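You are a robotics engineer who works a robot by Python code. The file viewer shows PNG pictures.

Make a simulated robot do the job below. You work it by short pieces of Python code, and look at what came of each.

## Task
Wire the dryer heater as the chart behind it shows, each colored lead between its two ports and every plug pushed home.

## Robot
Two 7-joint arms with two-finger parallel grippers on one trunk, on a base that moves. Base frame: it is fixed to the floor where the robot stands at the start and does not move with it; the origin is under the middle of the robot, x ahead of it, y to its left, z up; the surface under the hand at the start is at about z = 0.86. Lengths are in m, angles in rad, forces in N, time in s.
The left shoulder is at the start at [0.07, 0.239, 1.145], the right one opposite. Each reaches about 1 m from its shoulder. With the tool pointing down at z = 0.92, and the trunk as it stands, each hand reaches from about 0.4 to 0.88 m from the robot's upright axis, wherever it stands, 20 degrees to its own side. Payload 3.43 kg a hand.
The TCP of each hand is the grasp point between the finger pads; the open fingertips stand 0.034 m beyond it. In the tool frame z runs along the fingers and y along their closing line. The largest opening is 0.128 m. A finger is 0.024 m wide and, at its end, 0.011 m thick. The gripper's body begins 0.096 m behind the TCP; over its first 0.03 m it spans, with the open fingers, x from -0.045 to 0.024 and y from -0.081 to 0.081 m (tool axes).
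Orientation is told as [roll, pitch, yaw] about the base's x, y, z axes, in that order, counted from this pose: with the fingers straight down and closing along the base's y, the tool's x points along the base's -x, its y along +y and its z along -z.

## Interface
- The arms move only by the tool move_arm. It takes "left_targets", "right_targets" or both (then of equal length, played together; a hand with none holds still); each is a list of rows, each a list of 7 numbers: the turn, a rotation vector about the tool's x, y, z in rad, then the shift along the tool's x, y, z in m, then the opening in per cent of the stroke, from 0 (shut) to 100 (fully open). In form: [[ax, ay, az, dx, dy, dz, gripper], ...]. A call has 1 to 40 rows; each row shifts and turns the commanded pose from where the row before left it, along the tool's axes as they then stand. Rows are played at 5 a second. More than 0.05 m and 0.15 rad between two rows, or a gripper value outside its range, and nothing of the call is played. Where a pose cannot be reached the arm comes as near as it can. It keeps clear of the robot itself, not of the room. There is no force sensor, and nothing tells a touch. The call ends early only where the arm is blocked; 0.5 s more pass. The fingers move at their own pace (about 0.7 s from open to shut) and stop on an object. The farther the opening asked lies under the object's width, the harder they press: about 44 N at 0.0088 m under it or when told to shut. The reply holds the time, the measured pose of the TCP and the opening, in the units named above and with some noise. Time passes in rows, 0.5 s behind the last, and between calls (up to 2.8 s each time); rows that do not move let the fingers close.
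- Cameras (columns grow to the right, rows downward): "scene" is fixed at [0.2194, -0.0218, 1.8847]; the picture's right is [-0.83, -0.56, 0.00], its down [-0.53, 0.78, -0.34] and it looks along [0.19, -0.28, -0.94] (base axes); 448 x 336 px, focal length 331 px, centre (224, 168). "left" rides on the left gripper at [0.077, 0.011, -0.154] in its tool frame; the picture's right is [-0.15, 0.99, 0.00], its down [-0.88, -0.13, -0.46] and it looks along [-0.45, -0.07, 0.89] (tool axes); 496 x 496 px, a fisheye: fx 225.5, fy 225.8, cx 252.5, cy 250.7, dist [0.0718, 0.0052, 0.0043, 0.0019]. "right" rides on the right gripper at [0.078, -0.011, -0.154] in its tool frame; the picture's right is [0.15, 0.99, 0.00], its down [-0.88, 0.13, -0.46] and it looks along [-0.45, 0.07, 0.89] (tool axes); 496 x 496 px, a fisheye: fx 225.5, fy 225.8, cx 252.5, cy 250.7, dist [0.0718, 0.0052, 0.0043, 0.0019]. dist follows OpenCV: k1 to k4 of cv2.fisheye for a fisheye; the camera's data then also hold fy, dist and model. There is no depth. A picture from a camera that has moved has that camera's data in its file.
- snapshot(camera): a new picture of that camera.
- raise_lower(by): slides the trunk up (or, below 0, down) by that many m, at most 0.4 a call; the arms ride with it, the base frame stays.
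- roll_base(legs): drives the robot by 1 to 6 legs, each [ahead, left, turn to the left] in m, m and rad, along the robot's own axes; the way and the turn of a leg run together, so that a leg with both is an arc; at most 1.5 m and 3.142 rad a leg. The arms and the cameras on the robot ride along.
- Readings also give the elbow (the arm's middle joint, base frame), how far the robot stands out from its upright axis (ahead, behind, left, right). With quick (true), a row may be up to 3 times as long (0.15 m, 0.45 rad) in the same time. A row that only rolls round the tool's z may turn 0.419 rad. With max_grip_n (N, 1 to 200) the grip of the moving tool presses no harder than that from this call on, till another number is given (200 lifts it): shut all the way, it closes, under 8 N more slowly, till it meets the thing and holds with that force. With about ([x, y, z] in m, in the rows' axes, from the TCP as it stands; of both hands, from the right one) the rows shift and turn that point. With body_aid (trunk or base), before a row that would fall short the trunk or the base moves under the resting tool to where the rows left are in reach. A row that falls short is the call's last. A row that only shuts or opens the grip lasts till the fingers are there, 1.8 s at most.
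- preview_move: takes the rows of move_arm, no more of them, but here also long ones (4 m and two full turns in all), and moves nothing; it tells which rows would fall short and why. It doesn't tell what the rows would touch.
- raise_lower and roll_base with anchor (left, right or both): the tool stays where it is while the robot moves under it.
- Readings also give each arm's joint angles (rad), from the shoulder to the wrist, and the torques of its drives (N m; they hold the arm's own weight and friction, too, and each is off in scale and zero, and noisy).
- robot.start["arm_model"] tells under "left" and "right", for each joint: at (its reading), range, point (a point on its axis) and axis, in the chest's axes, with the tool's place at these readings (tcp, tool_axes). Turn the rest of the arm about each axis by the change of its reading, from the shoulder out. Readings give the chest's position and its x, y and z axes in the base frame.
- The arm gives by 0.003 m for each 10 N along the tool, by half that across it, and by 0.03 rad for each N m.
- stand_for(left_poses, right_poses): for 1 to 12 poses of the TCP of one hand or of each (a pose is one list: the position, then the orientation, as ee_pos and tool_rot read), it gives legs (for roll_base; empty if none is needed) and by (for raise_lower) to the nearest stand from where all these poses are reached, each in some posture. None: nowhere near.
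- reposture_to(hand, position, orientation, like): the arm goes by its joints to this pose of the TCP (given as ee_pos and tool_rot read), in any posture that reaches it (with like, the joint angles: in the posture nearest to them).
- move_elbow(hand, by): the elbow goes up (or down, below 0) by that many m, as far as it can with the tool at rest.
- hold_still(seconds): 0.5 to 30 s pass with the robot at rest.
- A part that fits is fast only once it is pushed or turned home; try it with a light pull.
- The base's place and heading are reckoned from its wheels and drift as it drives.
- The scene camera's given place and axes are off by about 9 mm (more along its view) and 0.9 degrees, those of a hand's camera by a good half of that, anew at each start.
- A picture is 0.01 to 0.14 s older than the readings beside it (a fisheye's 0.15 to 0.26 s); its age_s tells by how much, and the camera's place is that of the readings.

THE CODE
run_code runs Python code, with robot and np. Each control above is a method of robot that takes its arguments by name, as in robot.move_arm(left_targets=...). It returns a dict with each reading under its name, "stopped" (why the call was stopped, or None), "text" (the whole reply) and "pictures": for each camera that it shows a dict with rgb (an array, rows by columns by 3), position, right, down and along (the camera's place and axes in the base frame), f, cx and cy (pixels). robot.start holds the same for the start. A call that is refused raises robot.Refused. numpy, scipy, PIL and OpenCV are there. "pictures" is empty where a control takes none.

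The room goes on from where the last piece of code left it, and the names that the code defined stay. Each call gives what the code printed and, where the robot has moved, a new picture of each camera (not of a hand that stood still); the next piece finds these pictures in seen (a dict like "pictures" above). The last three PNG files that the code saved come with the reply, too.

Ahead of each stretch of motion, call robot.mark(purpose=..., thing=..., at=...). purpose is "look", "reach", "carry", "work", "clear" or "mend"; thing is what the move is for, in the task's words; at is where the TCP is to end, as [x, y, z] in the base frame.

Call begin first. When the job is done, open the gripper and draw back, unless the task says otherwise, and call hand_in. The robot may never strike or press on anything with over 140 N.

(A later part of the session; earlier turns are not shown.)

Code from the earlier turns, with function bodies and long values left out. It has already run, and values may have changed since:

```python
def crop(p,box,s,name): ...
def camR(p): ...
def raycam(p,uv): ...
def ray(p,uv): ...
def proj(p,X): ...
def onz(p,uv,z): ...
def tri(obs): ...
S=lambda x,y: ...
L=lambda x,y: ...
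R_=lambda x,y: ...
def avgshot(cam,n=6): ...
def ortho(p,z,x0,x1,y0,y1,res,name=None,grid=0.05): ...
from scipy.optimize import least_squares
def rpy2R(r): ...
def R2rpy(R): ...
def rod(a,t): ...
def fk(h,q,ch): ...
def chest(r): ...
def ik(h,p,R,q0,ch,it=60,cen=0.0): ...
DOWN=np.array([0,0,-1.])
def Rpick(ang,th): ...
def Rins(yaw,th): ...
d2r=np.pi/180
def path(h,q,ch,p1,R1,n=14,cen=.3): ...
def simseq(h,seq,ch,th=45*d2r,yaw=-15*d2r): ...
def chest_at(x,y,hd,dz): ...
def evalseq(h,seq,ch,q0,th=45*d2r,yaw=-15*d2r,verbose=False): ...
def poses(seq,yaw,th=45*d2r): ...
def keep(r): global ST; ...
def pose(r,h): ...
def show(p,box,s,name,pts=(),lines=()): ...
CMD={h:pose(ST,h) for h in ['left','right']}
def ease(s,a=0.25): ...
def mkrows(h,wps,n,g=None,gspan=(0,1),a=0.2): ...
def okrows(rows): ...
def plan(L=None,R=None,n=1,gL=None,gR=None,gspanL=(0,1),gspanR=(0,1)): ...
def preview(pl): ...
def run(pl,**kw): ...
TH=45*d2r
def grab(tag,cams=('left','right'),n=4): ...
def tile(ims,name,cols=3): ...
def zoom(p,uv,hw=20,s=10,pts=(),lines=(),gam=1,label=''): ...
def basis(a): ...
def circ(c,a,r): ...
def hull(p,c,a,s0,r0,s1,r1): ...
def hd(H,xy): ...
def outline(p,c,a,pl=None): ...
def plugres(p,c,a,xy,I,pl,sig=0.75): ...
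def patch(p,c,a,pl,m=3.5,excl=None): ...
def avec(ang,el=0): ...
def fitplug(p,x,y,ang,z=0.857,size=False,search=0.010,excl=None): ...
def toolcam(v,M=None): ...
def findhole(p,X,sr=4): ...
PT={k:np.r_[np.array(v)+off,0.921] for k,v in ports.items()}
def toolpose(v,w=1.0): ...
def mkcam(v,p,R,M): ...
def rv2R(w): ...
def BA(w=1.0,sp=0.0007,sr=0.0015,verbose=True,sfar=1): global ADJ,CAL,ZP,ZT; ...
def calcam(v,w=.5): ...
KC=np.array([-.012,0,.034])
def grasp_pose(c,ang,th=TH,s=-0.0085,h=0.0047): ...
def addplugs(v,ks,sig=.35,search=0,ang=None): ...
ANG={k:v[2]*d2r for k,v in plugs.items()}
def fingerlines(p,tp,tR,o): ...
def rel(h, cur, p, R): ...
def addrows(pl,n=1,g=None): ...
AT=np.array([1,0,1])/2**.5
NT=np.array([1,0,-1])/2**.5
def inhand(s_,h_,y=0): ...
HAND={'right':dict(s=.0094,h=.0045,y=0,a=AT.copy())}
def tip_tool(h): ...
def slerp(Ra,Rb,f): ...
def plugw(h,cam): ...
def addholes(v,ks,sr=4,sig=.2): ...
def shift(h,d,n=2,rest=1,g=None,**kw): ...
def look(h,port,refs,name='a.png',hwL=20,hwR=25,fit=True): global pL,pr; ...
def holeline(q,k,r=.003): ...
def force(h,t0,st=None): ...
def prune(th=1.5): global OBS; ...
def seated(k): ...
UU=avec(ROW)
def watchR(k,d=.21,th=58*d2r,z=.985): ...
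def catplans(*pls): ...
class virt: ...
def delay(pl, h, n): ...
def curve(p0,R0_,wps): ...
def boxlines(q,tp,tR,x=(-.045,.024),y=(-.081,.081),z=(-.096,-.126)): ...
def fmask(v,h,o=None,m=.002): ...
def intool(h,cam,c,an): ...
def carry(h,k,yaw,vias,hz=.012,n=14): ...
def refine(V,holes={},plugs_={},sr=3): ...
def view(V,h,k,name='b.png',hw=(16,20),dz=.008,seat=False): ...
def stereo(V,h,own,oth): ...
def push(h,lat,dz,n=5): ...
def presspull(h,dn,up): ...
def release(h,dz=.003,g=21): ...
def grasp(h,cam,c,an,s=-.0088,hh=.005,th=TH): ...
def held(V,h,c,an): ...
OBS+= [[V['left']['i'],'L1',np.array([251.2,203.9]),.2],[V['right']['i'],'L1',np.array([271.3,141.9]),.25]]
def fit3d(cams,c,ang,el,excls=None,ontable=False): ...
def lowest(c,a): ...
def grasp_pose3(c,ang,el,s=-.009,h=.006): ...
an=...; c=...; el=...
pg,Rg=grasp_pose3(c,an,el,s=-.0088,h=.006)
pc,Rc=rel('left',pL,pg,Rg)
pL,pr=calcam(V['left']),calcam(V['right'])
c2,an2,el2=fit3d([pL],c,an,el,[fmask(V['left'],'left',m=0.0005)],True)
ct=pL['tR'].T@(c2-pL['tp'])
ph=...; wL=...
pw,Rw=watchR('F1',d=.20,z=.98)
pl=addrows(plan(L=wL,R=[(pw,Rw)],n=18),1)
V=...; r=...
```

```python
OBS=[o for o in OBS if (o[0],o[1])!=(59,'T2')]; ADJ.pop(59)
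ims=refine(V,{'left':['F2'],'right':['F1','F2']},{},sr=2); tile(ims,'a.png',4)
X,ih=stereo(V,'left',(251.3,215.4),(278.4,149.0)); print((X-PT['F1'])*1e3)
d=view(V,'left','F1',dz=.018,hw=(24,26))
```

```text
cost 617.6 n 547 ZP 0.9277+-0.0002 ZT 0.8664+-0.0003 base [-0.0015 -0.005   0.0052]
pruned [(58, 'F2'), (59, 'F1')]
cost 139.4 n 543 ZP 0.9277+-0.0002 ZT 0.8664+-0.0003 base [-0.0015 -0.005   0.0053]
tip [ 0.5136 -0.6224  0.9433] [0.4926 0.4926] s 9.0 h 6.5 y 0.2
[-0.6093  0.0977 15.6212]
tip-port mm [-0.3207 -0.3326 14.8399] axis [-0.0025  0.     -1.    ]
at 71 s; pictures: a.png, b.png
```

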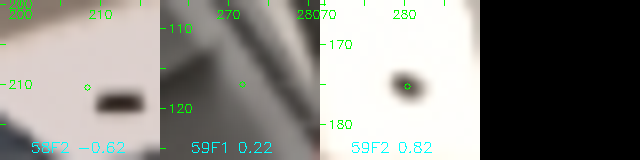

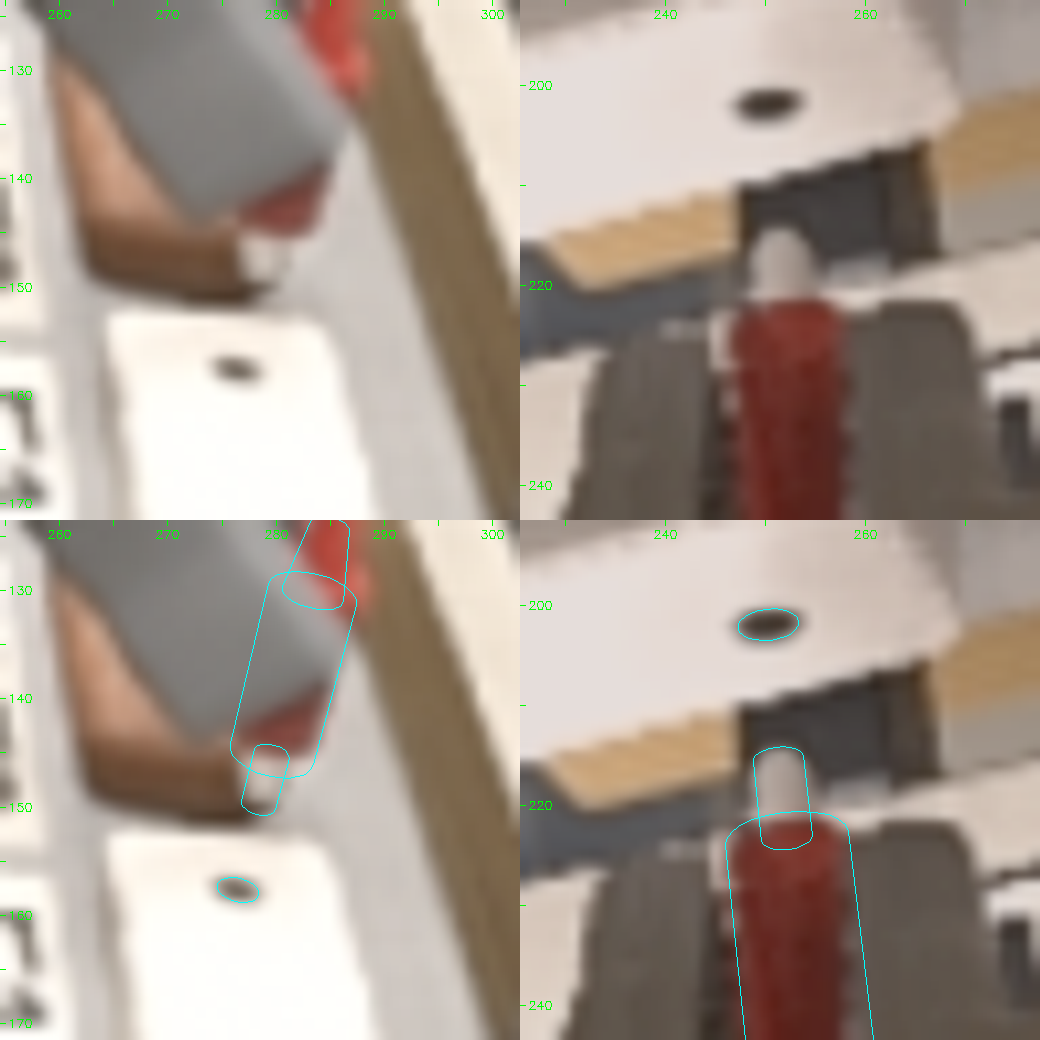

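```python
def findhole(p,X,sr=4):
    uv=proj(p,X); g=p['rgbf'].mean(2); u,v=np.round(uv).astype(int)
    J=np.stack([proj(p,X+[.001,0,0])-uv,proj(p,X+[0,.001,0])-uv],1); C=J@J.T*(1.45**2)+0.6*np.eye(2); Ci=np.linalg.inv(C)
    k=int(np.ceil(3*np.sqrt(np.diag(C).max()))); DX,DY=np.meshgrid(np.arange(-k,k+1),np.arange(-k,k+1)); D=np.stack([DX,DY],-1); Q=np.einsum('...i,ij,...j',D,Ci,D); m=Q<10
    dx,dy=DX[m],DY[m]; T=np.exp(-.5*Q[m]); T-=T.mean(); best=None
    for a in range(u-sr,u+sr+1):
        for b in range(v-sr,v+sr+1):
            w=g[b+dy,a+dx]; w=w-w.mean(); sc=-(w@T)/np.linalg.norm(T)/(np.linalg.norm(w)+10)
            if best is None or sc>best[0]: best=(sc,a,b)
    _,a,b=best; I=g[b+dy,a+dx]
    def f(w):
        d=np.stack([dx-w[0],dy-w[1]],-1); return w[2]-w[3]*np.exp(-.5*np.einsum('...i,ij,...j',d,Ci,d))-I
    s=least_squares(f,[0,0,np.median(I),30],bounds=([-1.2,-1.2,0,0],[1.2,1.2,400,600])); return s.x[:2]+[a,b],best[0],np.sqrt((s.fun**2).mean())
def addholes(v,ks,sr=4,sig=.2):
    p=calcam(v); ims=[]
    for k in ks:
        uv,c_,e=findhole(p,PT[k],sr+1)
        if c_>.62: OBS.append([v['i'],k,uv,sig])
        else: print('weak',v['i'],k,round(c_,2))
        ims.append(zoom(p,uv,10,8,pts=[uv],label=f'{v["i"]}{k} {c_:.2f}'))
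    return ims
ims=refine(V,{'left':['F2'],'right':['F1']},{},sr=3)
e=2.3*d2r; HAND['left'].update(s=.0092,h=.0056,y=0,a=AT*np.cos(e)+NT*np.sin(e))
def aim(h,V,k,hz):
    cam=calcam(V[h]); aw=cam['tR']@HAND[h]['a']; w=np.cross(aw,DOWN); dR=rv2R(w) if np.linalg.norm(w)>.012 else np.eye(3)
    R=dR@cam['tR']; return rel(h,cam,PT[k]+[0,0,hz]-R@tip_tool(h),R)
pc,Rc=aim('left',V,'F1',.0025); print(pc-CMD['left'][0])
r=run(addrows(plan(L=[(pc,Rc)],n=3),1)); V=grab('near F1')
ims+=refine(V,{'left':['T1','T2','F2'],'right':['F2']},{},sr=3); tile(ims,'a.png',6)
d=view(V,'left','F1',dz=.004,hw=(13,16))
```

```text
cost 139.5 n 547 ZP 0.9277+-0.0002 ZT 0.8663+-0.0003 base [-0.0015 -0.005   0.0053]
pruned []
[-0.0009  0.001  -0.0137]
left pos [ 0.4894 -0.6098  0.973 ] err mm [-0.5 -0.6 -0.9] rot err [0.0036 0.008  0.0004] open 0.0107 q [ 1.82 -0.26 -1.86  1.52 -2.17  1.24 -1.42] elbow [0.4077, -0.2123, 1.2369]
60 left cam in read tool [ 0.0796  0.0108 -0.1531] in cmd tool [ 0.079   0.01   -0.1533]
61 right cam in read tool [ 0.0774 -0.0113 -0.1562] in cmd tool [ 0.0773 -0.0111 -0.155 ]
cost 140.2 n 555 ZP 0.9277+-0.0002 ZT 0.8664+-0.0003 base [-0.0015 -0.005   0.0053]
pruned []
tip-port mm [-1.1765  0.1839  0.3462] axis [-0.0038  0.003  -1.    ]
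at 72 s; pictures: scene, left, a.png, b.png
```

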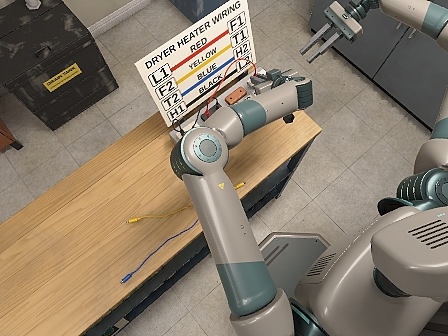

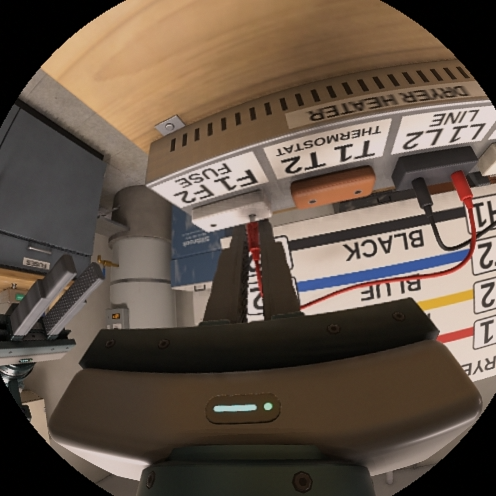

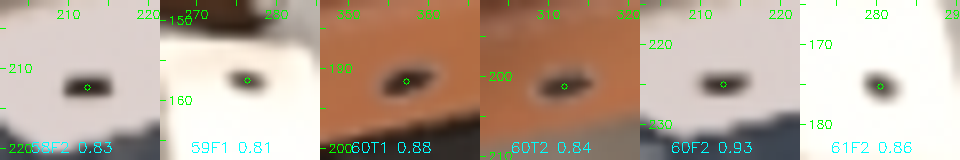

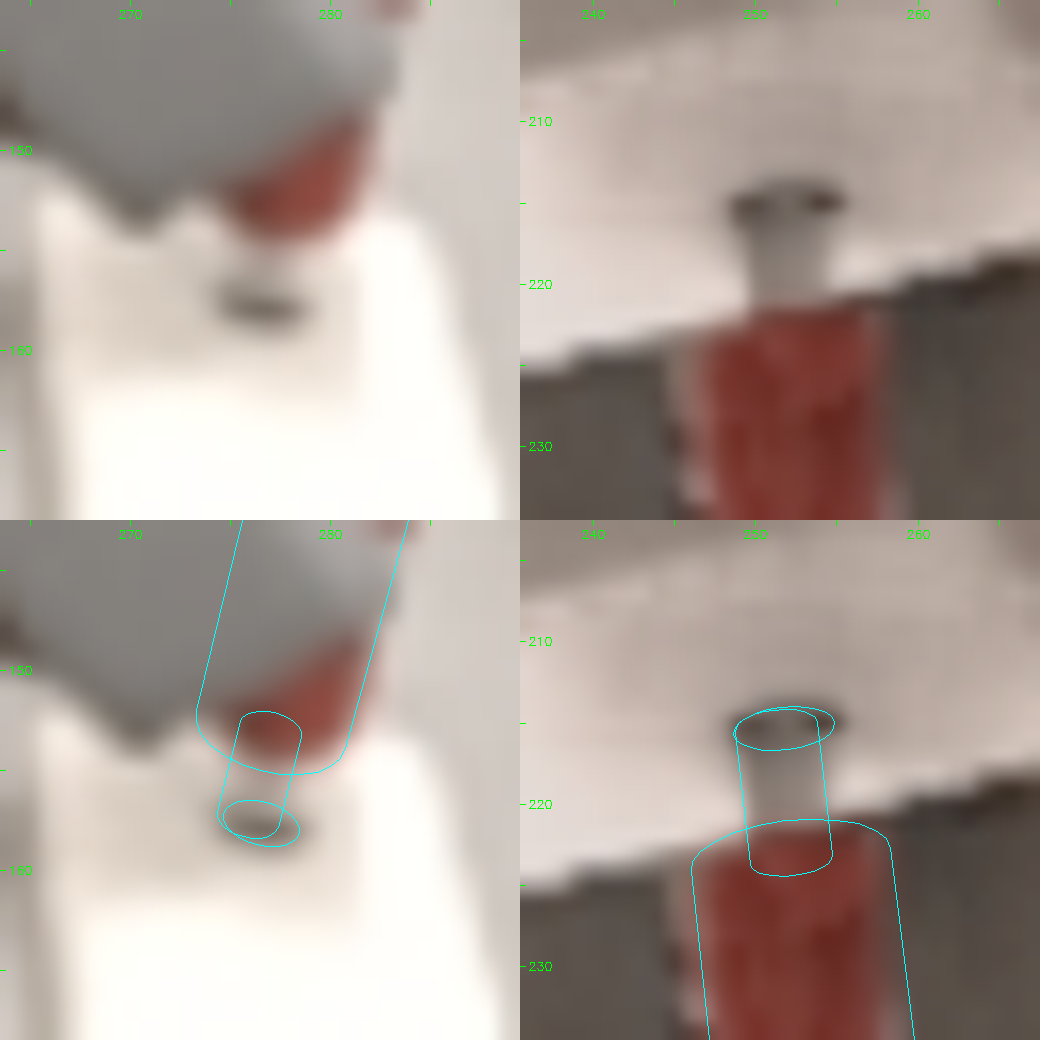

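```python
robot.mark(purpose='work',thing='red lead, push plug into F1',at=[float(v) for v in CMD['left'][0]-[0,0,.009]])
t0=np.array(ST['left_joint torques'])
r=push('left',[.0003,0],.0175,n=4); V=grab('push F1'); print('force',force('left',t0))
refine(V,{'left':['T1','T2','F2'],'right':['F2']},{},sr=3)
d=view(V,'left','F1',dz=.008,hw=(16,20),seat=True)
```

```text
left pos [ 0.489  -0.6105  0.963 ] err mm [-1.2 -1.3  6.6] rot err [-0.0071 -0.0078 -0.0018] open 0.0106 q [ 1.8  -0.26 -1.88  1.52 -2.21  1.23 -1.4 ] elbow [0.4103, -0.212, 1.2299]
62 left cam in read tool [ 0.0783  0.0117 -0.154 ] in cmd tool [ 0.0753  0.0103 -0.1579]
63 right cam in read tool [ 0.0786 -0.0125 -0.1566] in cmd tool [ 0.0788 -0.0131 -0.1554]
force (array([  3.5859,  -1.4279, -13.1104]), array([-7.26, -1.82, -5.3 ,  1.01,  1.67, -0.1 ,  0.02]))
cost 144.8 n 563 ZP 0.9276+-0.0002 ZT 0.8663+-0.0003 base [-0.0016 -0.005   0.0053]
pruned []
tip-port mm [-0.0771 -0.2271 -6.8952] axis [ 0.0094 -0.0063 -0.9999]
at 73 s; pictures: scene, left, b.png
```

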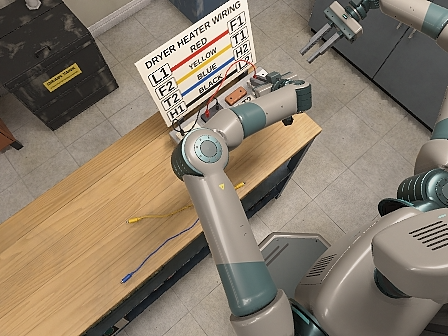

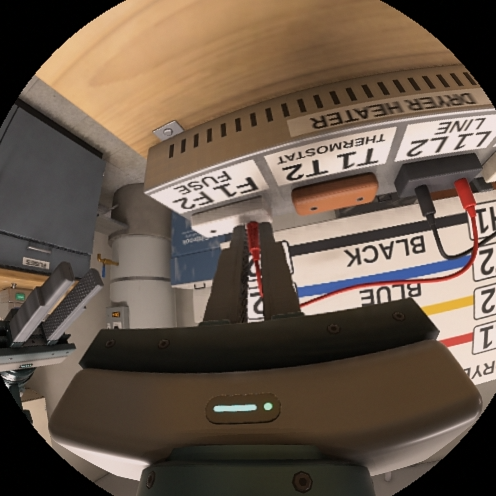

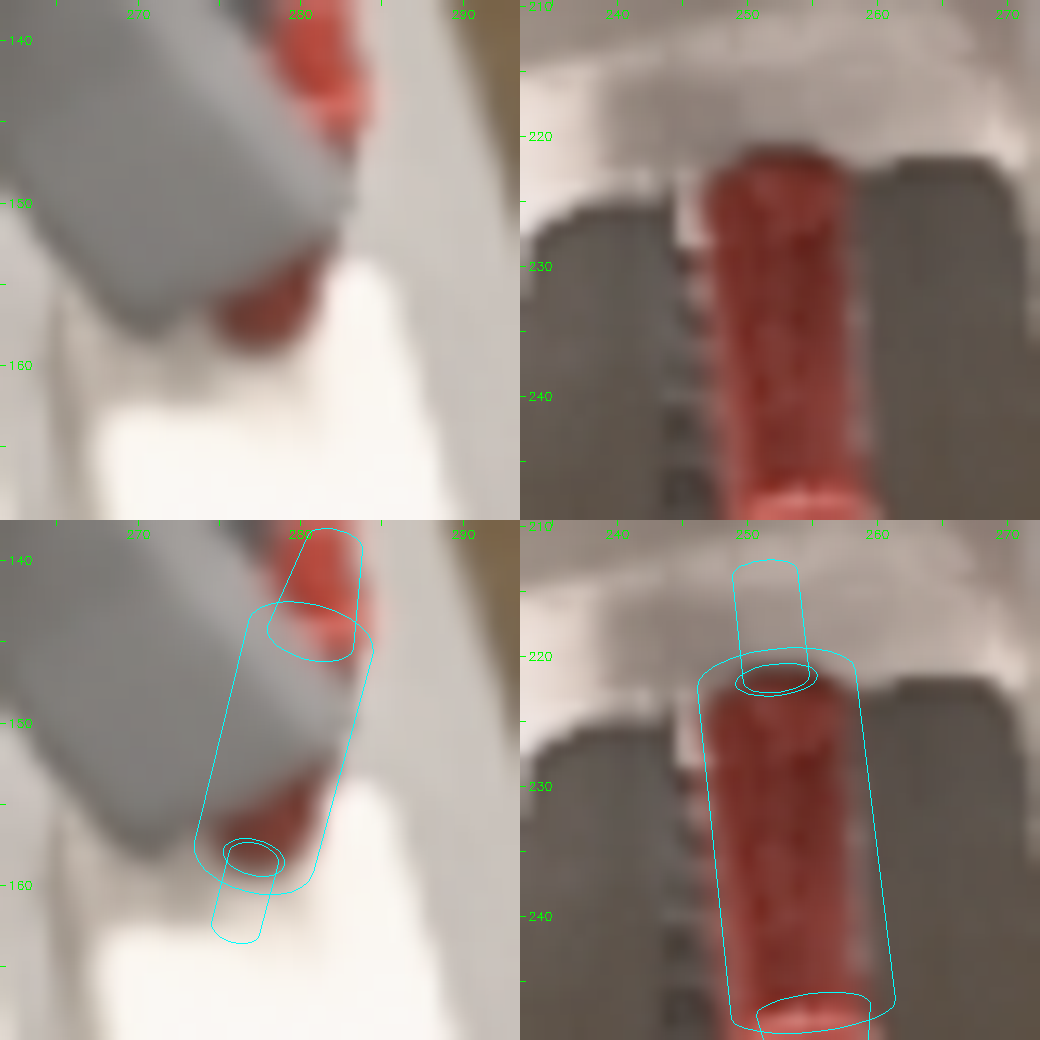

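```python
r=shift('left',[0,0,-.005],n=2); V=grab('press F1'); print('force',force('left',t0))
refine(V,{'left':['T1','T2','F2'],'right':['F2']},{},sr=3)
d=view(V,'left','F1',dz=.008,hw=(16,20),seat=True)
```

```text
left pos [ 0.4887 -0.6103  0.9627] err mm [-1.5 -1.1 11.3] rot err [-0.0119 -0.0154 -0.0006] open 0.0106 q [ 1.8  -0.26 -1.88  1.52 -2.22  1.23 -1.39] elbow [0.4079, -0.2136, 1.2274]
64 left cam in read tool [ 0.0784  0.0114 -0.1541] in cmd tool [ 0.0735  0.01   -0.1608]
65 right cam in read tool [ 0.0789 -0.0118 -0.1559] in cmd tool [ 0.0792 -0.014  -0.1551]
force (array([  3.7843,  -1.3026, -22.1417]), array([-12.99,  -3.  ,  -8.4 ,   2.54,   3.38,  -0.36,  -0.02]))
cost 147.1 n 571 ZP 0.9277+-0.0002 ZT 0.8663+-0.0003 base [-0.0016 -0.005   0.0053]
pruned []
tip-port mm [-0.2682 -0.0372 -9.3646] axis [ 0.0181 -0.0121 -0.9998]
at 74 s; pictures: scene, b.png
```

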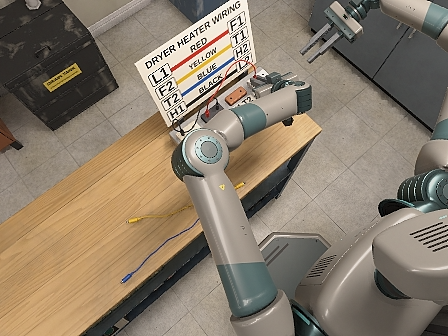

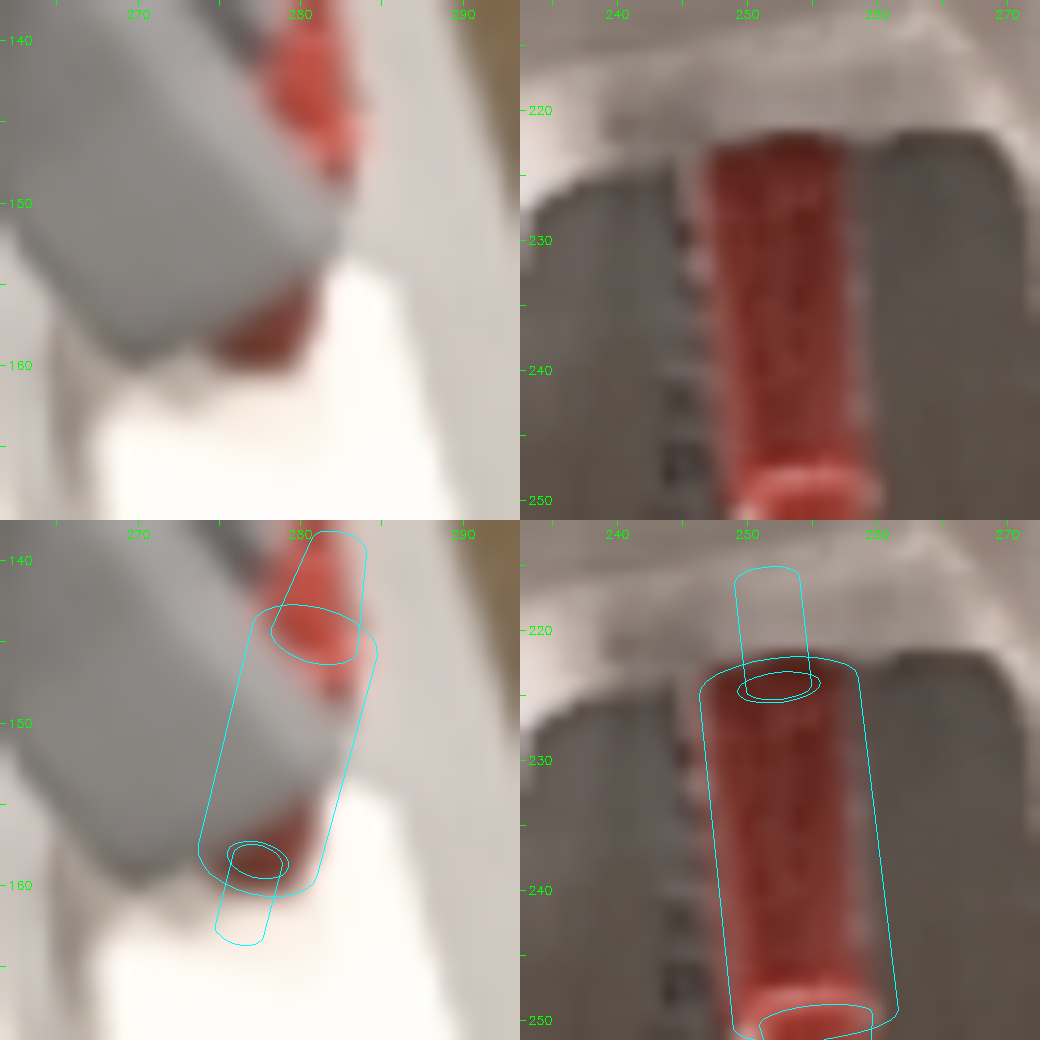

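```python
r=presspull('left',0,.0145); V=grab('pull F1'); print('force',force('left',t0))
refine(V,{'left':['T1','T2','F2'],'right':['F2']},{},sr=3)
d=view(V,'left','F1',dz=.008,hw=(16,20),seat=True)
pL=calcam(V['left'])
tile([zoom(pL,proj(pL,seated(k)),22,14,gam=.7,lines=outline(pL,seated(k),DOWN),label=k) for k in ('L2','L1')],'a.png',2)
```

```text
left pos [ 0.4894 -0.6094  0.9635] err mm [-0.8 -0.2 -2.4] rot err [0.0042 0.0077 0.0001] open 0.0106 q [ 1.81 -0.26 -1.87  1.52 -2.18  1.23 -1.41] elbow [0.4107, -0.2149, 1.234]
66 left cam in read tool [ 0.0778  0.0098 -0.1534] in cmd tool [ 0.0786  0.0092 -0.1529]
67 right cam in read tool [ 0.0778 -0.0117 -0.1542] in cmd tool [ 0.0763 -0.0116 -0.1545]
force (array([0.0016, 1.4464, 5.517 ]), array([ 3.05,  0.  ,  1.27, -1.01, -0.88,  0.56, -0.07]))
cost 149.2 n 579 ZP 0.9277+-0.0002 ZT 0.8664+-0.0003 base [-0.0016 -0.005   0.0053]
pruned []
tip-port mm [-0.4826 -0.1643 -9.3822] axis [-0.0045  0.0026 -1.    ]
at 75 s; pictures: scene, b.png, a.png
```

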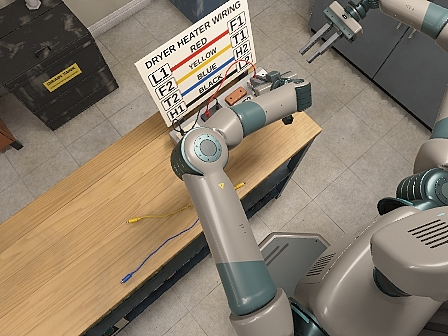

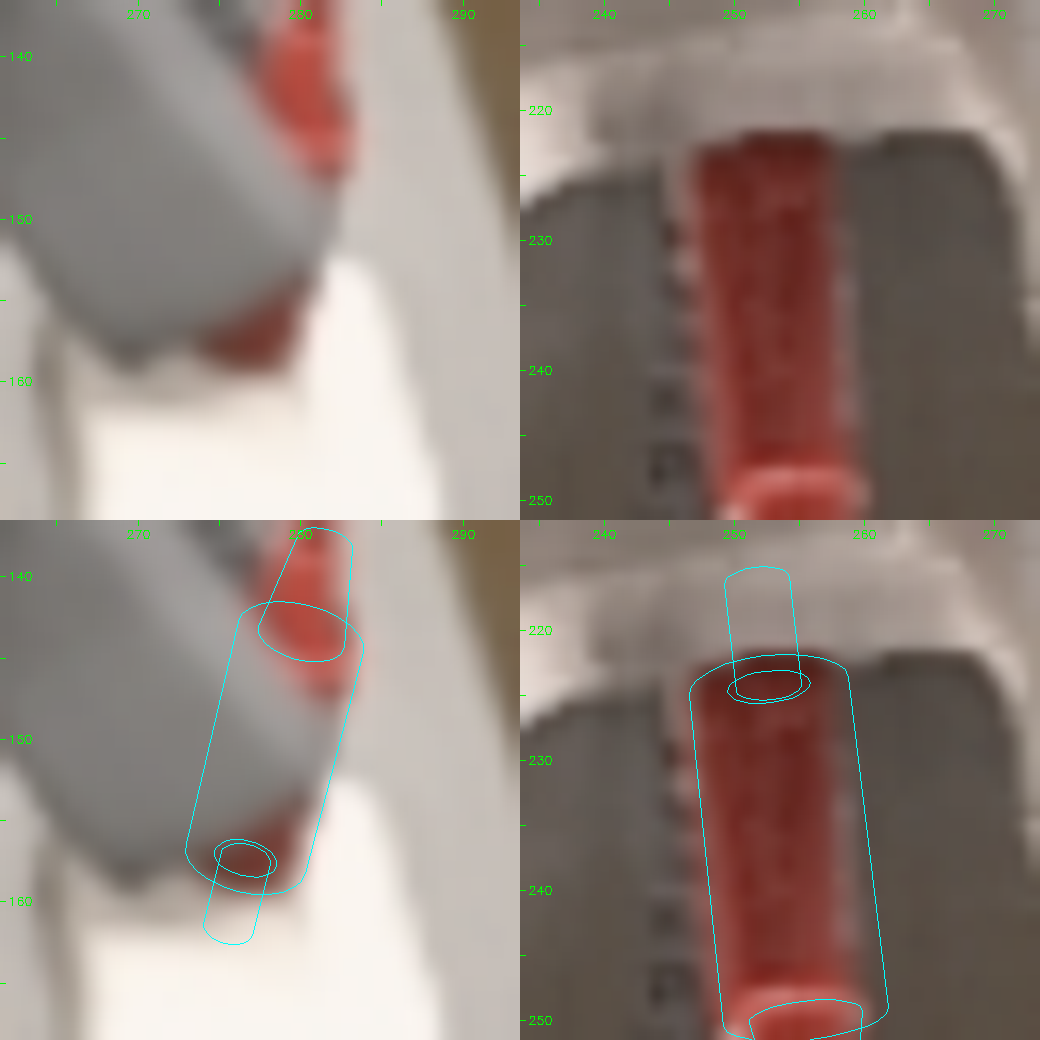

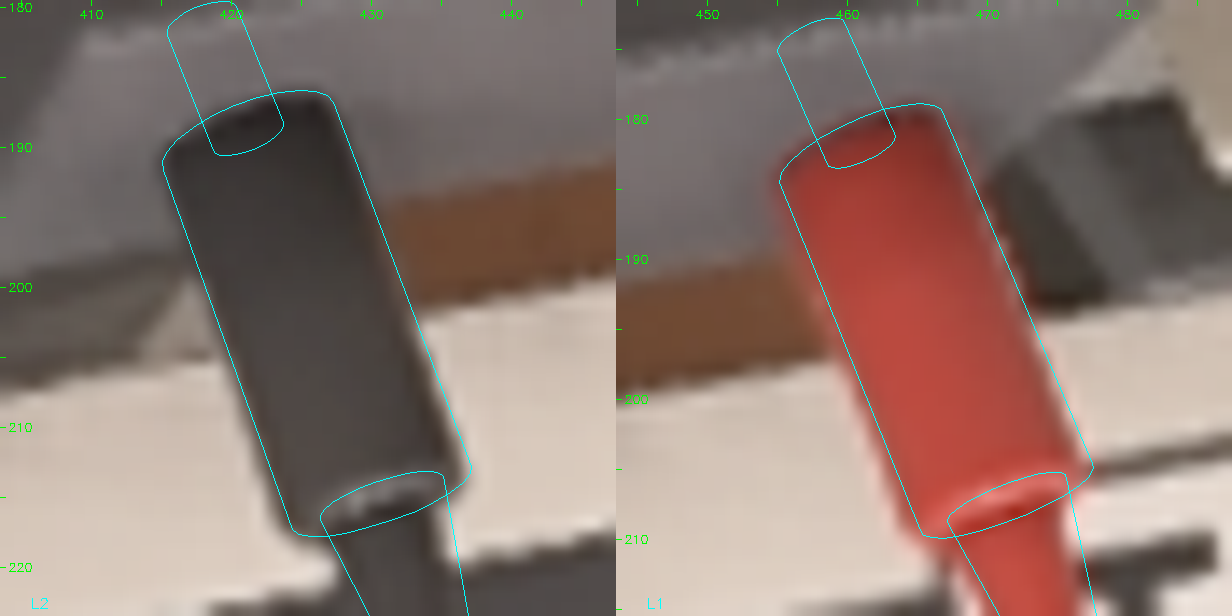

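```python
ANG['yelA']=-114*d2r; ANG['bluA']=-103.8*d2r
pg,Rg=grasp_pose(PT['yelA'],ANG['yelA'],TH,s=-.009,h=.005)
with virt() as vv:
    a=vv.add(release('left',.003)); p0,Ra=CMD['left']
    b=vv.add(plan(L=[(p0-.045*Ra[:,2],slerp(Ra,Rg,.06)),(np.array([.40,-.43,.99]),slerp(Ra,Rg,.6)),(pg+[0,0,.026]-.004*avec(ANG['yelA']),Rg)],n=12))
pl=addrows(catplans(a,b),1); r=preview(pl)
if 'every row' in r['text']:
    robot.mark(purpose='reach',thing='yellow lead, first plug',at=[float(v) for v in pg])
    r=run(pl); V=grab('pre yelA')
    refine(V,{'left':['T1','T2','F2'],'right':['T1','F2']},{'left':['yelA']},sr=3)
    pL,pr=calcam(V['left']),calcam(V['right'])
    c,an,_,rms=fitplug(pL,*PT['yelA'][:2],ANG['yelA'],z=ZT,search=0,excl=fmask(V['left'],'left')); print(c,an/d2r); intool('left',pL,c,an)
    tile([zoom(pL,proj(pL,c),40,8,lines=outline(pL,c,avec(an))),zoom(pr,proj(pr,PT['T2']+[0,0,.03]),53,6,gam=.8,lines=outline(pr,seated('F1'),DOWN)+holeline(pr,'T1'))],'b.png',2)
```

```text
22 rows: every row is in reach
left pos [ 0.3692 -0.2857  0.9192] err mm [-0.8  0.6 -0.9] rot err [ 0.0021  0.0014 -0.001 ] open 0.0263 q [ 1.28  0.75 -1.38  2.2  -1.44  0.96 -0.44] elbow [0.4258, 0.2045, 1.0553]
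68 left cam in read tool [ 0.0792  0.0125 -0.153 ] in cmd tool [ 0.0787  0.013  -0.1525]
69 right cam in read tool [ 0.0758 -0.0123 -0.1558] in cmd tool [ 0.0768 -0.0125 -0.1554]
68 yelA [ 0.356  -0.3112  0.8664] -116.5 d [-2.3  1.1 -0.2] rms 5.5
cost 159.3 n 591 ZP 0.9277+-0.0002 ZT 0.8664+-0.0003 base [-0.0016 -0.005   0.0053]
pruned []
[ 0.3574 -0.3126  0.8664] -116.77957687671956
s 13.4 h -22.1 y 0.8 a [0.7075 0.0437 0.7054]
at 79 s; pictures: scene, left, b.png
```

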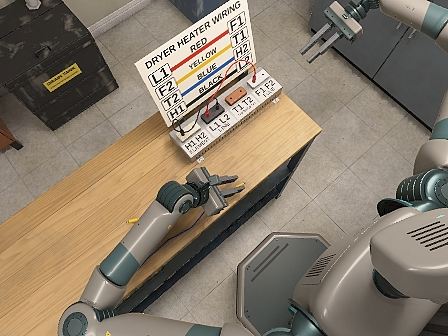

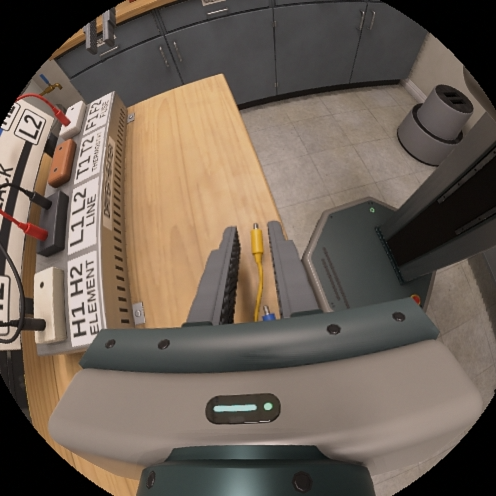

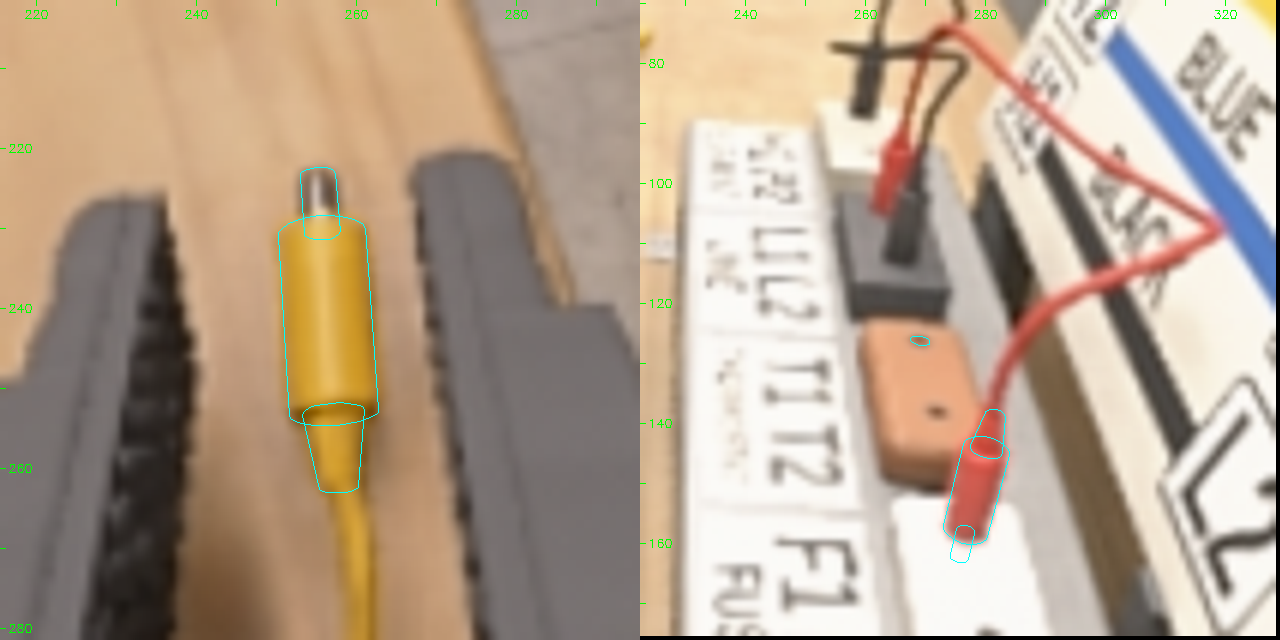

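```python
r=grasp('left',pL,c,-115.5*d2r); V=grab('grasp yelA')
refine(V,{'left':['T1','T2','F2']},{},sr=3)
held(V,'left',c,an)
```

```text
left pos [ 0.3664 -0.2916  0.8927] err mm [-1.5 -1.3 -0.2] rot err [0.0023 0.0029 0.0003] open 0.0103 q [ 1.23  0.74 -1.4   2.18 -1.48  0.95 -0.48] elbow [0.4219, 0.197, 1.0373]
70 left cam in read tool [ 0.0758  0.0119 -0.1546] in cmd tool [ 0.077   0.0122 -0.1531]
71 right cam in read tool [ 0.0758 -0.0123 -0.1558] in cmd tool [ 0.0768 -0.0125 -0.1554]
cost 160.1 n 597 ZP 0.9277+-0.0002 ZT 0.8664+-0.0003 base [-0.0016 -0.005   0.0052]
pruned []
[ 0.3567 -0.3115  0.8664] -115.12006520824885
s 8.6 h 6.5 y 0.2 a [0.7071 0.0002 0.7071]
at 81 s; pictures: scene, left, b.png
```

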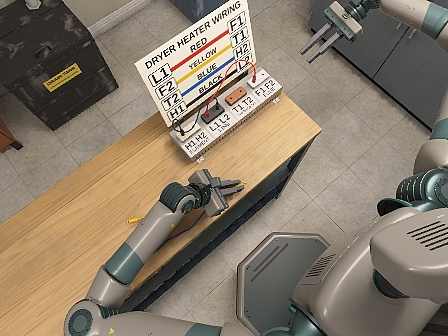

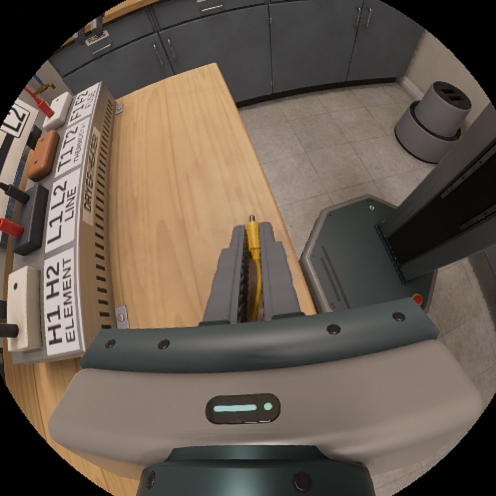

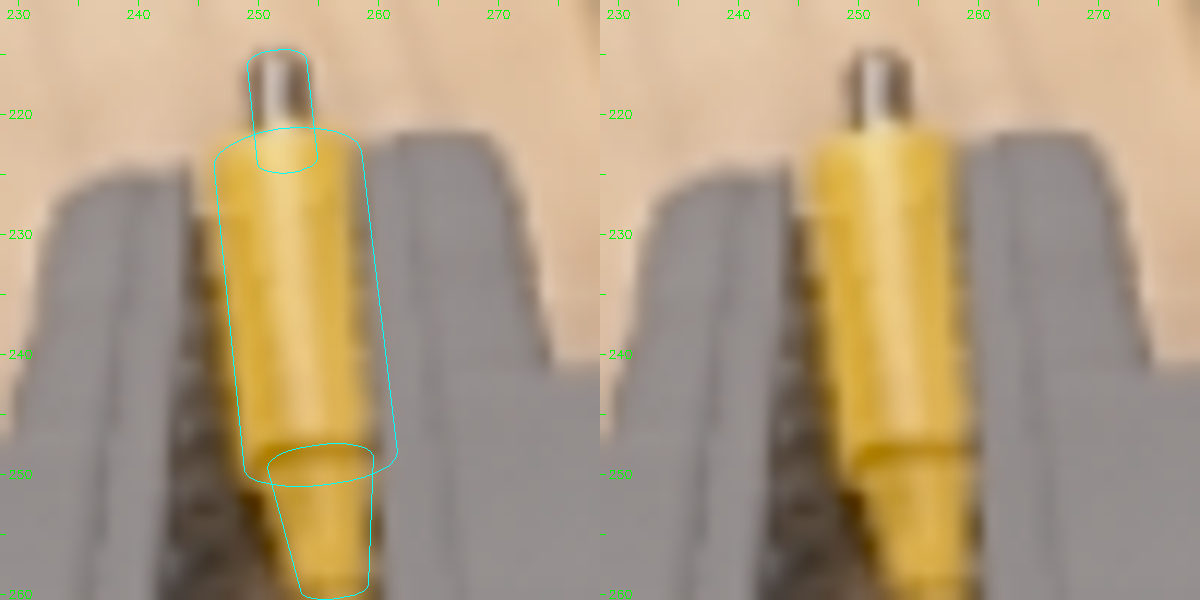

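```python
HAND['left'].update(s=.0091,h=.0056,y=.0001)
def drag(cable,pathP):
    cable=np.array(cable,float); s=np.r_[0,np.cumsum(np.linalg.norm(np.diff(cable,axis=0),axis=1))]; n=30; u=np.linspace(0,s[-1],n+1)
    C=np.stack([np.interp(u,s,cable[:,i]) for i in (0,1)],1); l=s[-1]/n; tr=[]
    for P in pathP:
        dz=max(P[2]-ZT,0); Lh=np.sqrt(max((s[-1]-.3*dz)**2-dz**2,.01))/n
        C[0]=P[:2]
        for i in range(1,n+1):
            d=C[i]-C[i-1]; r=np.linalg.norm(d)
            if r>Lh: C[i]=C[i-1]+d*Lh/r
        tr.append(C[-1].copy())
    return C,np.array(tr)
yc=[(.357,-.312),(.378,-.27),(.43,-.195),(.495,-.105),(.54,-.063),(.561,-.036)]
boxd=lambda p:(np.r_[p[:2],0]-np.array([.526,-.284,0]))@UU
for sw in [(.39,-.55),(.37,-.59),(.37,-.62)]:
    wL,ph=carry('left','T1',-22,[('p0',[0.0,-0.05,.025],.05),('abs',[sw[0],sw[1],.945],.5),('ph',[-.05,-.025,.025],.88)],hz=.013)
    o=mkrows('left',wL,300); Pp=o[1]+np.einsum('nij,j->ni',o[2],inhand(.009,.0056))
    C,tr=drag(yc,Pp); d=C[-1]-C[-4]
    print(sw,C[-1],'dir',np.arctan2(d[1],d[0])/d2r,'box',boxd(C[-1]),'min to bluA',np.linalg.norm(tr-PT['bluA'][:2],axis=1).min(),'closest box',max([boxd(t) for t in tr if t[1]<-.25] or [-9]))
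ch=chest(ST)
for h,q0 in (('left',ST['left_joint angles']),('right',ST['right_joint angles'])):
  for ang in (105,118):
    pg,Rg=grasp_pose3(np.array([.45,-.31,.871]),ang*d2r,-25*d2r)
    q,w,mm,mj=path(h,np.array(q0),ch,np.array([.5,-.5,1]),Rins(-22*d2r,TH),n=14,cen=.5) if h=='left' else (np.array(q0),0,0,0)
    q,w,mm,mj=path(h,q,ch,pg,Rg,n=14,cen=.5); print(h,ang,w,mm,q.round(2))
```

```text
(0.39, -0.55) [ 0.3633 -0.3908] dir 91.79728535057862 box -0.13074696534469632 min to bluA 0.015350290289215678 closest box -0.13074696534469632
(0.37, -0.59) [ 0.3617 -0.4286] dir 91.5457966660183 box -0.12289197161303464 min to bluA 0.015489054492688253 closest box -0.12289197161303464
(0.37, -0.62) [ 0.3619 -0.4535] dir 91.9663435447886 box -0.11643428513238377 min to bluA 0.015526917712325713 closest box -0.11643428513238377
left 105 4.042338549193233e-09 0.206792001303429 [ 1.71  0.1  -1.81  1.59 -1.31  1.67 -2.8 ]
left 118 3.567269888702385e-09 0.3483134152298757 [ 1.7   0.12 -1.81  1.55 -1.26  1.66 -2.62]
right 105 1.38475170294237e-09 0.6045572932965952 [ 1.55  0.45 -1.59  1.82 -1.38  1.28 -0.7 ]
right 118 1.4660336115863778e-09 0.6650700232190974 [ 1.57  0.41 -1.62  1.75 -1.29  1.32 -0.97]
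at 81 s; pictures: none, as the robot has not moved
```

```python
def drag2(B,pathP,frac):
    B=np.array(B,float); M=B+(pathP[0][:2]-B)*frac; tr=[]
    for P in pathP:
        dz=max(P[2]-ZT,0); Lh=np.sqrt(max((.345-.6*dz)**2-(.8*dz)**2,.01)); l1=Lh-.345*frac
        d=M-P[:2]; r=np.linalg.norm(d)
        if r>l1: M=P[:2]+d*l1/r
        d=B-M; r=np.linalg.norm(d)
        if r>.345*frac: B=M+d*.345*frac/r
        tr.append(B.copy())
    return B,np.arctan2(*(B-M)[[1,0]])/d2r,np.array(tr)
for sw in [(.42,-.50),(.39,-.54),(.37,-.58)]:
    wL,ph=carry('left','T1',-22,[('p0',[0.005,-0.04,.03],.05),('abs',[sw[0],sw[1],.96],.55),('ph',[-.04,-.01,.022],.9)],hz=.013)
    o=mkrows('left',wL,300); Pp=o[1]+np.einsum('nij,j->ni',o[2],inhand(.009,.0056))
    for fr in (.08,.3):
        B,dr,tr=drag2(PT['yelB'][:2],Pp,fr)
        print(sw,fr,B,'dir %.0f box %.3f'%(dr,boxd(B)),'min to bluA %.3f'%np.linalg.norm(tr-PT['bluA'][:2],axis=1).min())
```

```text
(0.42, -0.5) 0.08 [ 0.4661 -0.2759] dir 90 box -0.060 min to bluA 0.080
(0.42, -0.5) 0.3 [ 0.4493 -0.2842] dir 87 box -0.074 min to bluA 0.066
(0.39, -0.54) 0.08 [ 0.4519 -0.2785] dir 85 box -0.073 min to bluA 0.070
(0.39, -0.54) 0.3 [ 0.4367 -0.293 ] dir 84 box -0.084 min to bluA 0.060
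(0.37, -0.58) 0.08 [ 0.4418 -0.2918] dir 76 box -0.080 min to bluA 0.067
(0.37, -0.58) 0.3 [ 0.4277 -0.3044] dir 81 box -0.090 min to bluA 0.057
at 81 s; pictures: none, as the robot has not moved
```

```python
wL,ph=carry('left','T1',-22,[('p0',[0.005,-0.04,.03],.05),('abs',[.39,-.54,.96],.55),('ph',[-.04,-.01,.022],.9)],hz=.013)
pl=addrows(plan(L=wL,n=20),1); r=preview(pl)
low=[]
for P_,R__ in zip(pl['left'][1],pl['left'][2]):
    t=P_+R__@tip_tool('left'); cam=P_+R__@np.array([.1,0,-.154]); low.append(np.r_[t,boxd(t),cam[2]])
print(np.array(low)[8:])
if 'every row' in r['text']:
    robot.mark(purpose='carry',thing='yellow lead, plug to port T1',at=[float(v) for v in ph-[0,0,.022]])
    r=run(pl); V=grab('hover T1')
    refine(V,{'left':['T1','T2','F2'],'right':['T1','T2','F2']},{},sr=3)
    d=view(V,'left','T1',dz=.012,hw=(18,22))
```

```text
21 rows: every row is in reach
[[ 0.3683 -0.518   0.9035 -0.0941  1.1155]
 [ 0.3728 -0.5391  0.9042 -0.0844  1.1103]
 [ 0.3784 -0.5535  0.906  -0.0754  1.1041]
 [ 0.3854 -0.5585  0.9097 -0.0674  1.0978]
 [ 0.3961 -0.5558  0.9172 -0.0577  1.0933]
 [ 0.4127 -0.552   0.9283 -0.0426  1.0911]
 [ 0.4336 -0.5476  0.9406 -0.0235  1.0888]
 [ 0.4573 -0.5428  0.9515 -0.0018  1.0841]
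 [ 0.4823 -0.5379  0.9586  0.0212  1.075 ]
 [ 0.5052 -0.5333  0.9578  0.0423  1.0595]
 [ 0.5238 -0.5291  0.9491  0.0592  1.0408]
 [ 0.5352 -0.5264  0.9428  0.0696  1.0286]
 [ 0.539  -0.5255  0.9407  0.0731  1.0245]]
left pos [ 0.515  -0.5153  0.985 ] err mm [ 1.   0.2 -1.4] rot err [ 0.0009  0.0022 -0.001 ] open 0.0104 q [ 1.88 -0.08 -1.87  1.73 -2.13  1.3  -1.34] elbow [0.4353, -0.1392, 1.2643]
72 left cam in read tool [ 0.0778  0.0107 -0.1548] in cmd tool [ 0.0778  0.0114 -0.1535]
73 right cam in read tool [ 0.0757 -0.0122 -0.1558] in cmd tool [ 0.0768 -0.0124 -0.1554]
cost 161.1 n 609 ZP 0.9278+-0.0002 ZT 0.8664+-0.0003 base [-0.0016 -0.005   0.0052]
pruned []
tip-port mm [-0.1549  0.5165 11.692 ] axis [-0.0039  0.0004 -1.    ]
at 86 s; pictures: scene, left, b.png
```

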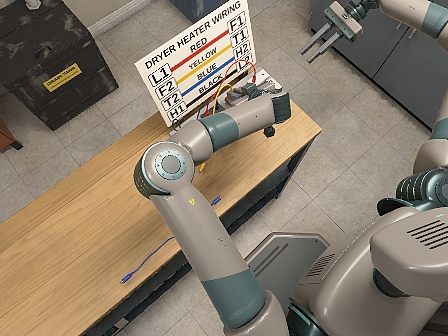

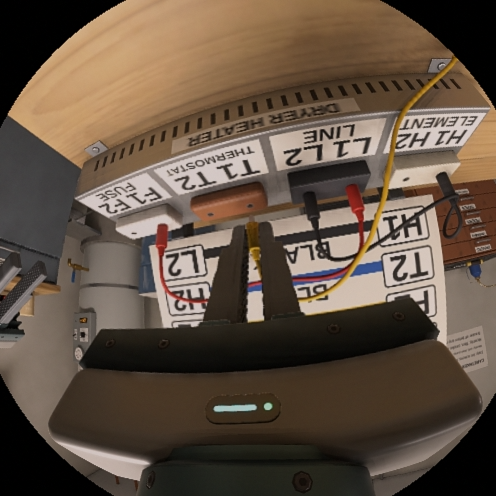

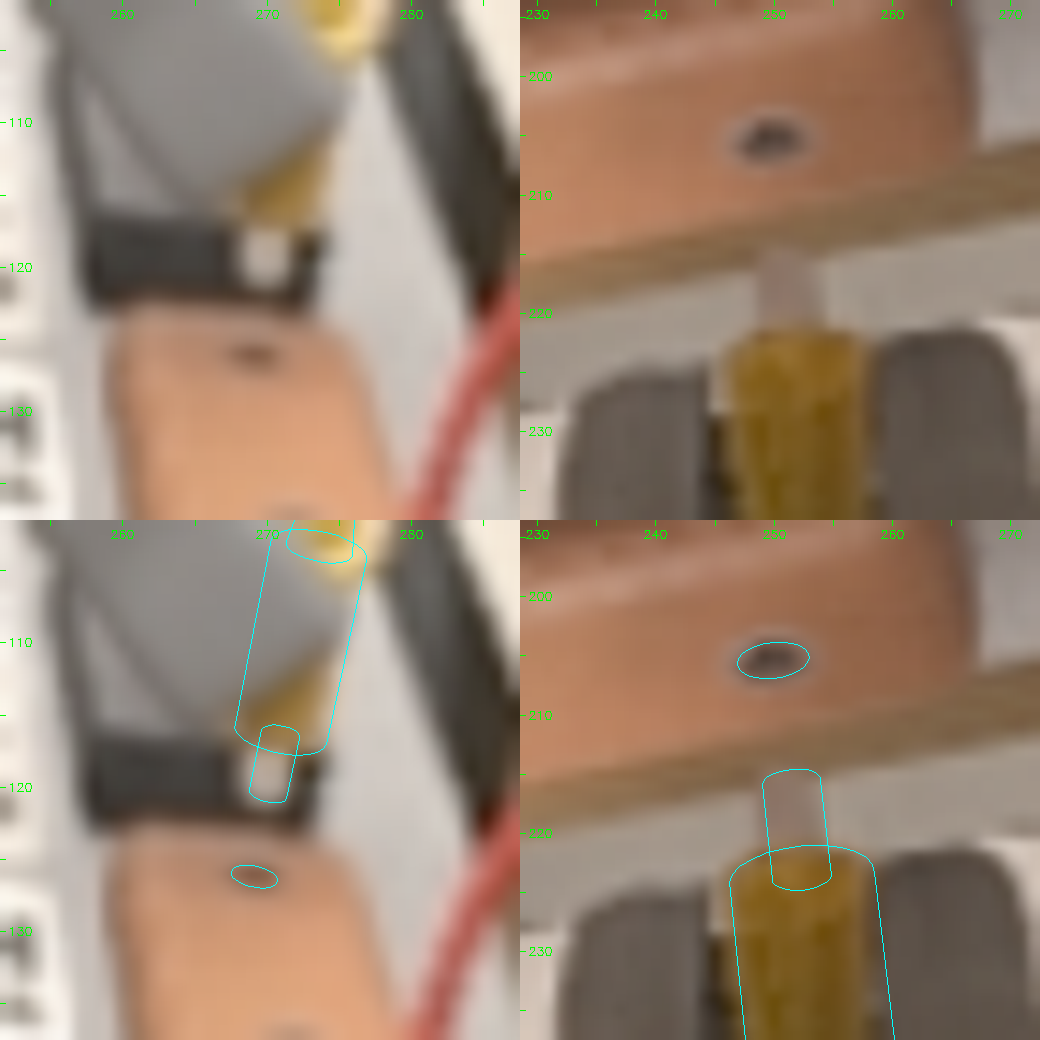

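```python
HAND['left'].update(y=-.0001,h=.0058)
r=shift('left',[.0005,-.0004,-.0100],n=3); V=grab('near T1')
refine(V,{'left':['T2','F2','H2'],'right':['T2','F2']},{},sr=3)
d=view(V,'left','T1',dz=.004,hw=(13,16))
```

```text
left pos [ 0.515  -0.5158  0.9765] err mm [0.5 0.1 0.1] rot err [ 0.0016  0.0041 -0.001 ] open 0.0104 q [ 1.86 -0.08 -1.88  1.73 -2.14  1.3  -1.33] elbow [0.4374, -0.1419, 1.2572]
74 left cam in read tool [ 0.0773  0.0107 -0.1536] in cmd tool [ 0.0763  0.0112 -0.1538]
75 right cam in read tool [ 0.0759 -0.0124 -0.1559] in cmd tool [ 0.0769 -0.0124 -0.1553]
cost 162.0 n 619 ZP 0.9278+-0.0002 ZT 0.8664+-0.0003 base [-0.0016 -0.005   0.0052]
pruned []
tip-port mm [ 0.335  -0.4694  2.9254] axis [-0.0044  0.0011 -1.    ]
at 87 s; pictures: scene, left, b.png
```

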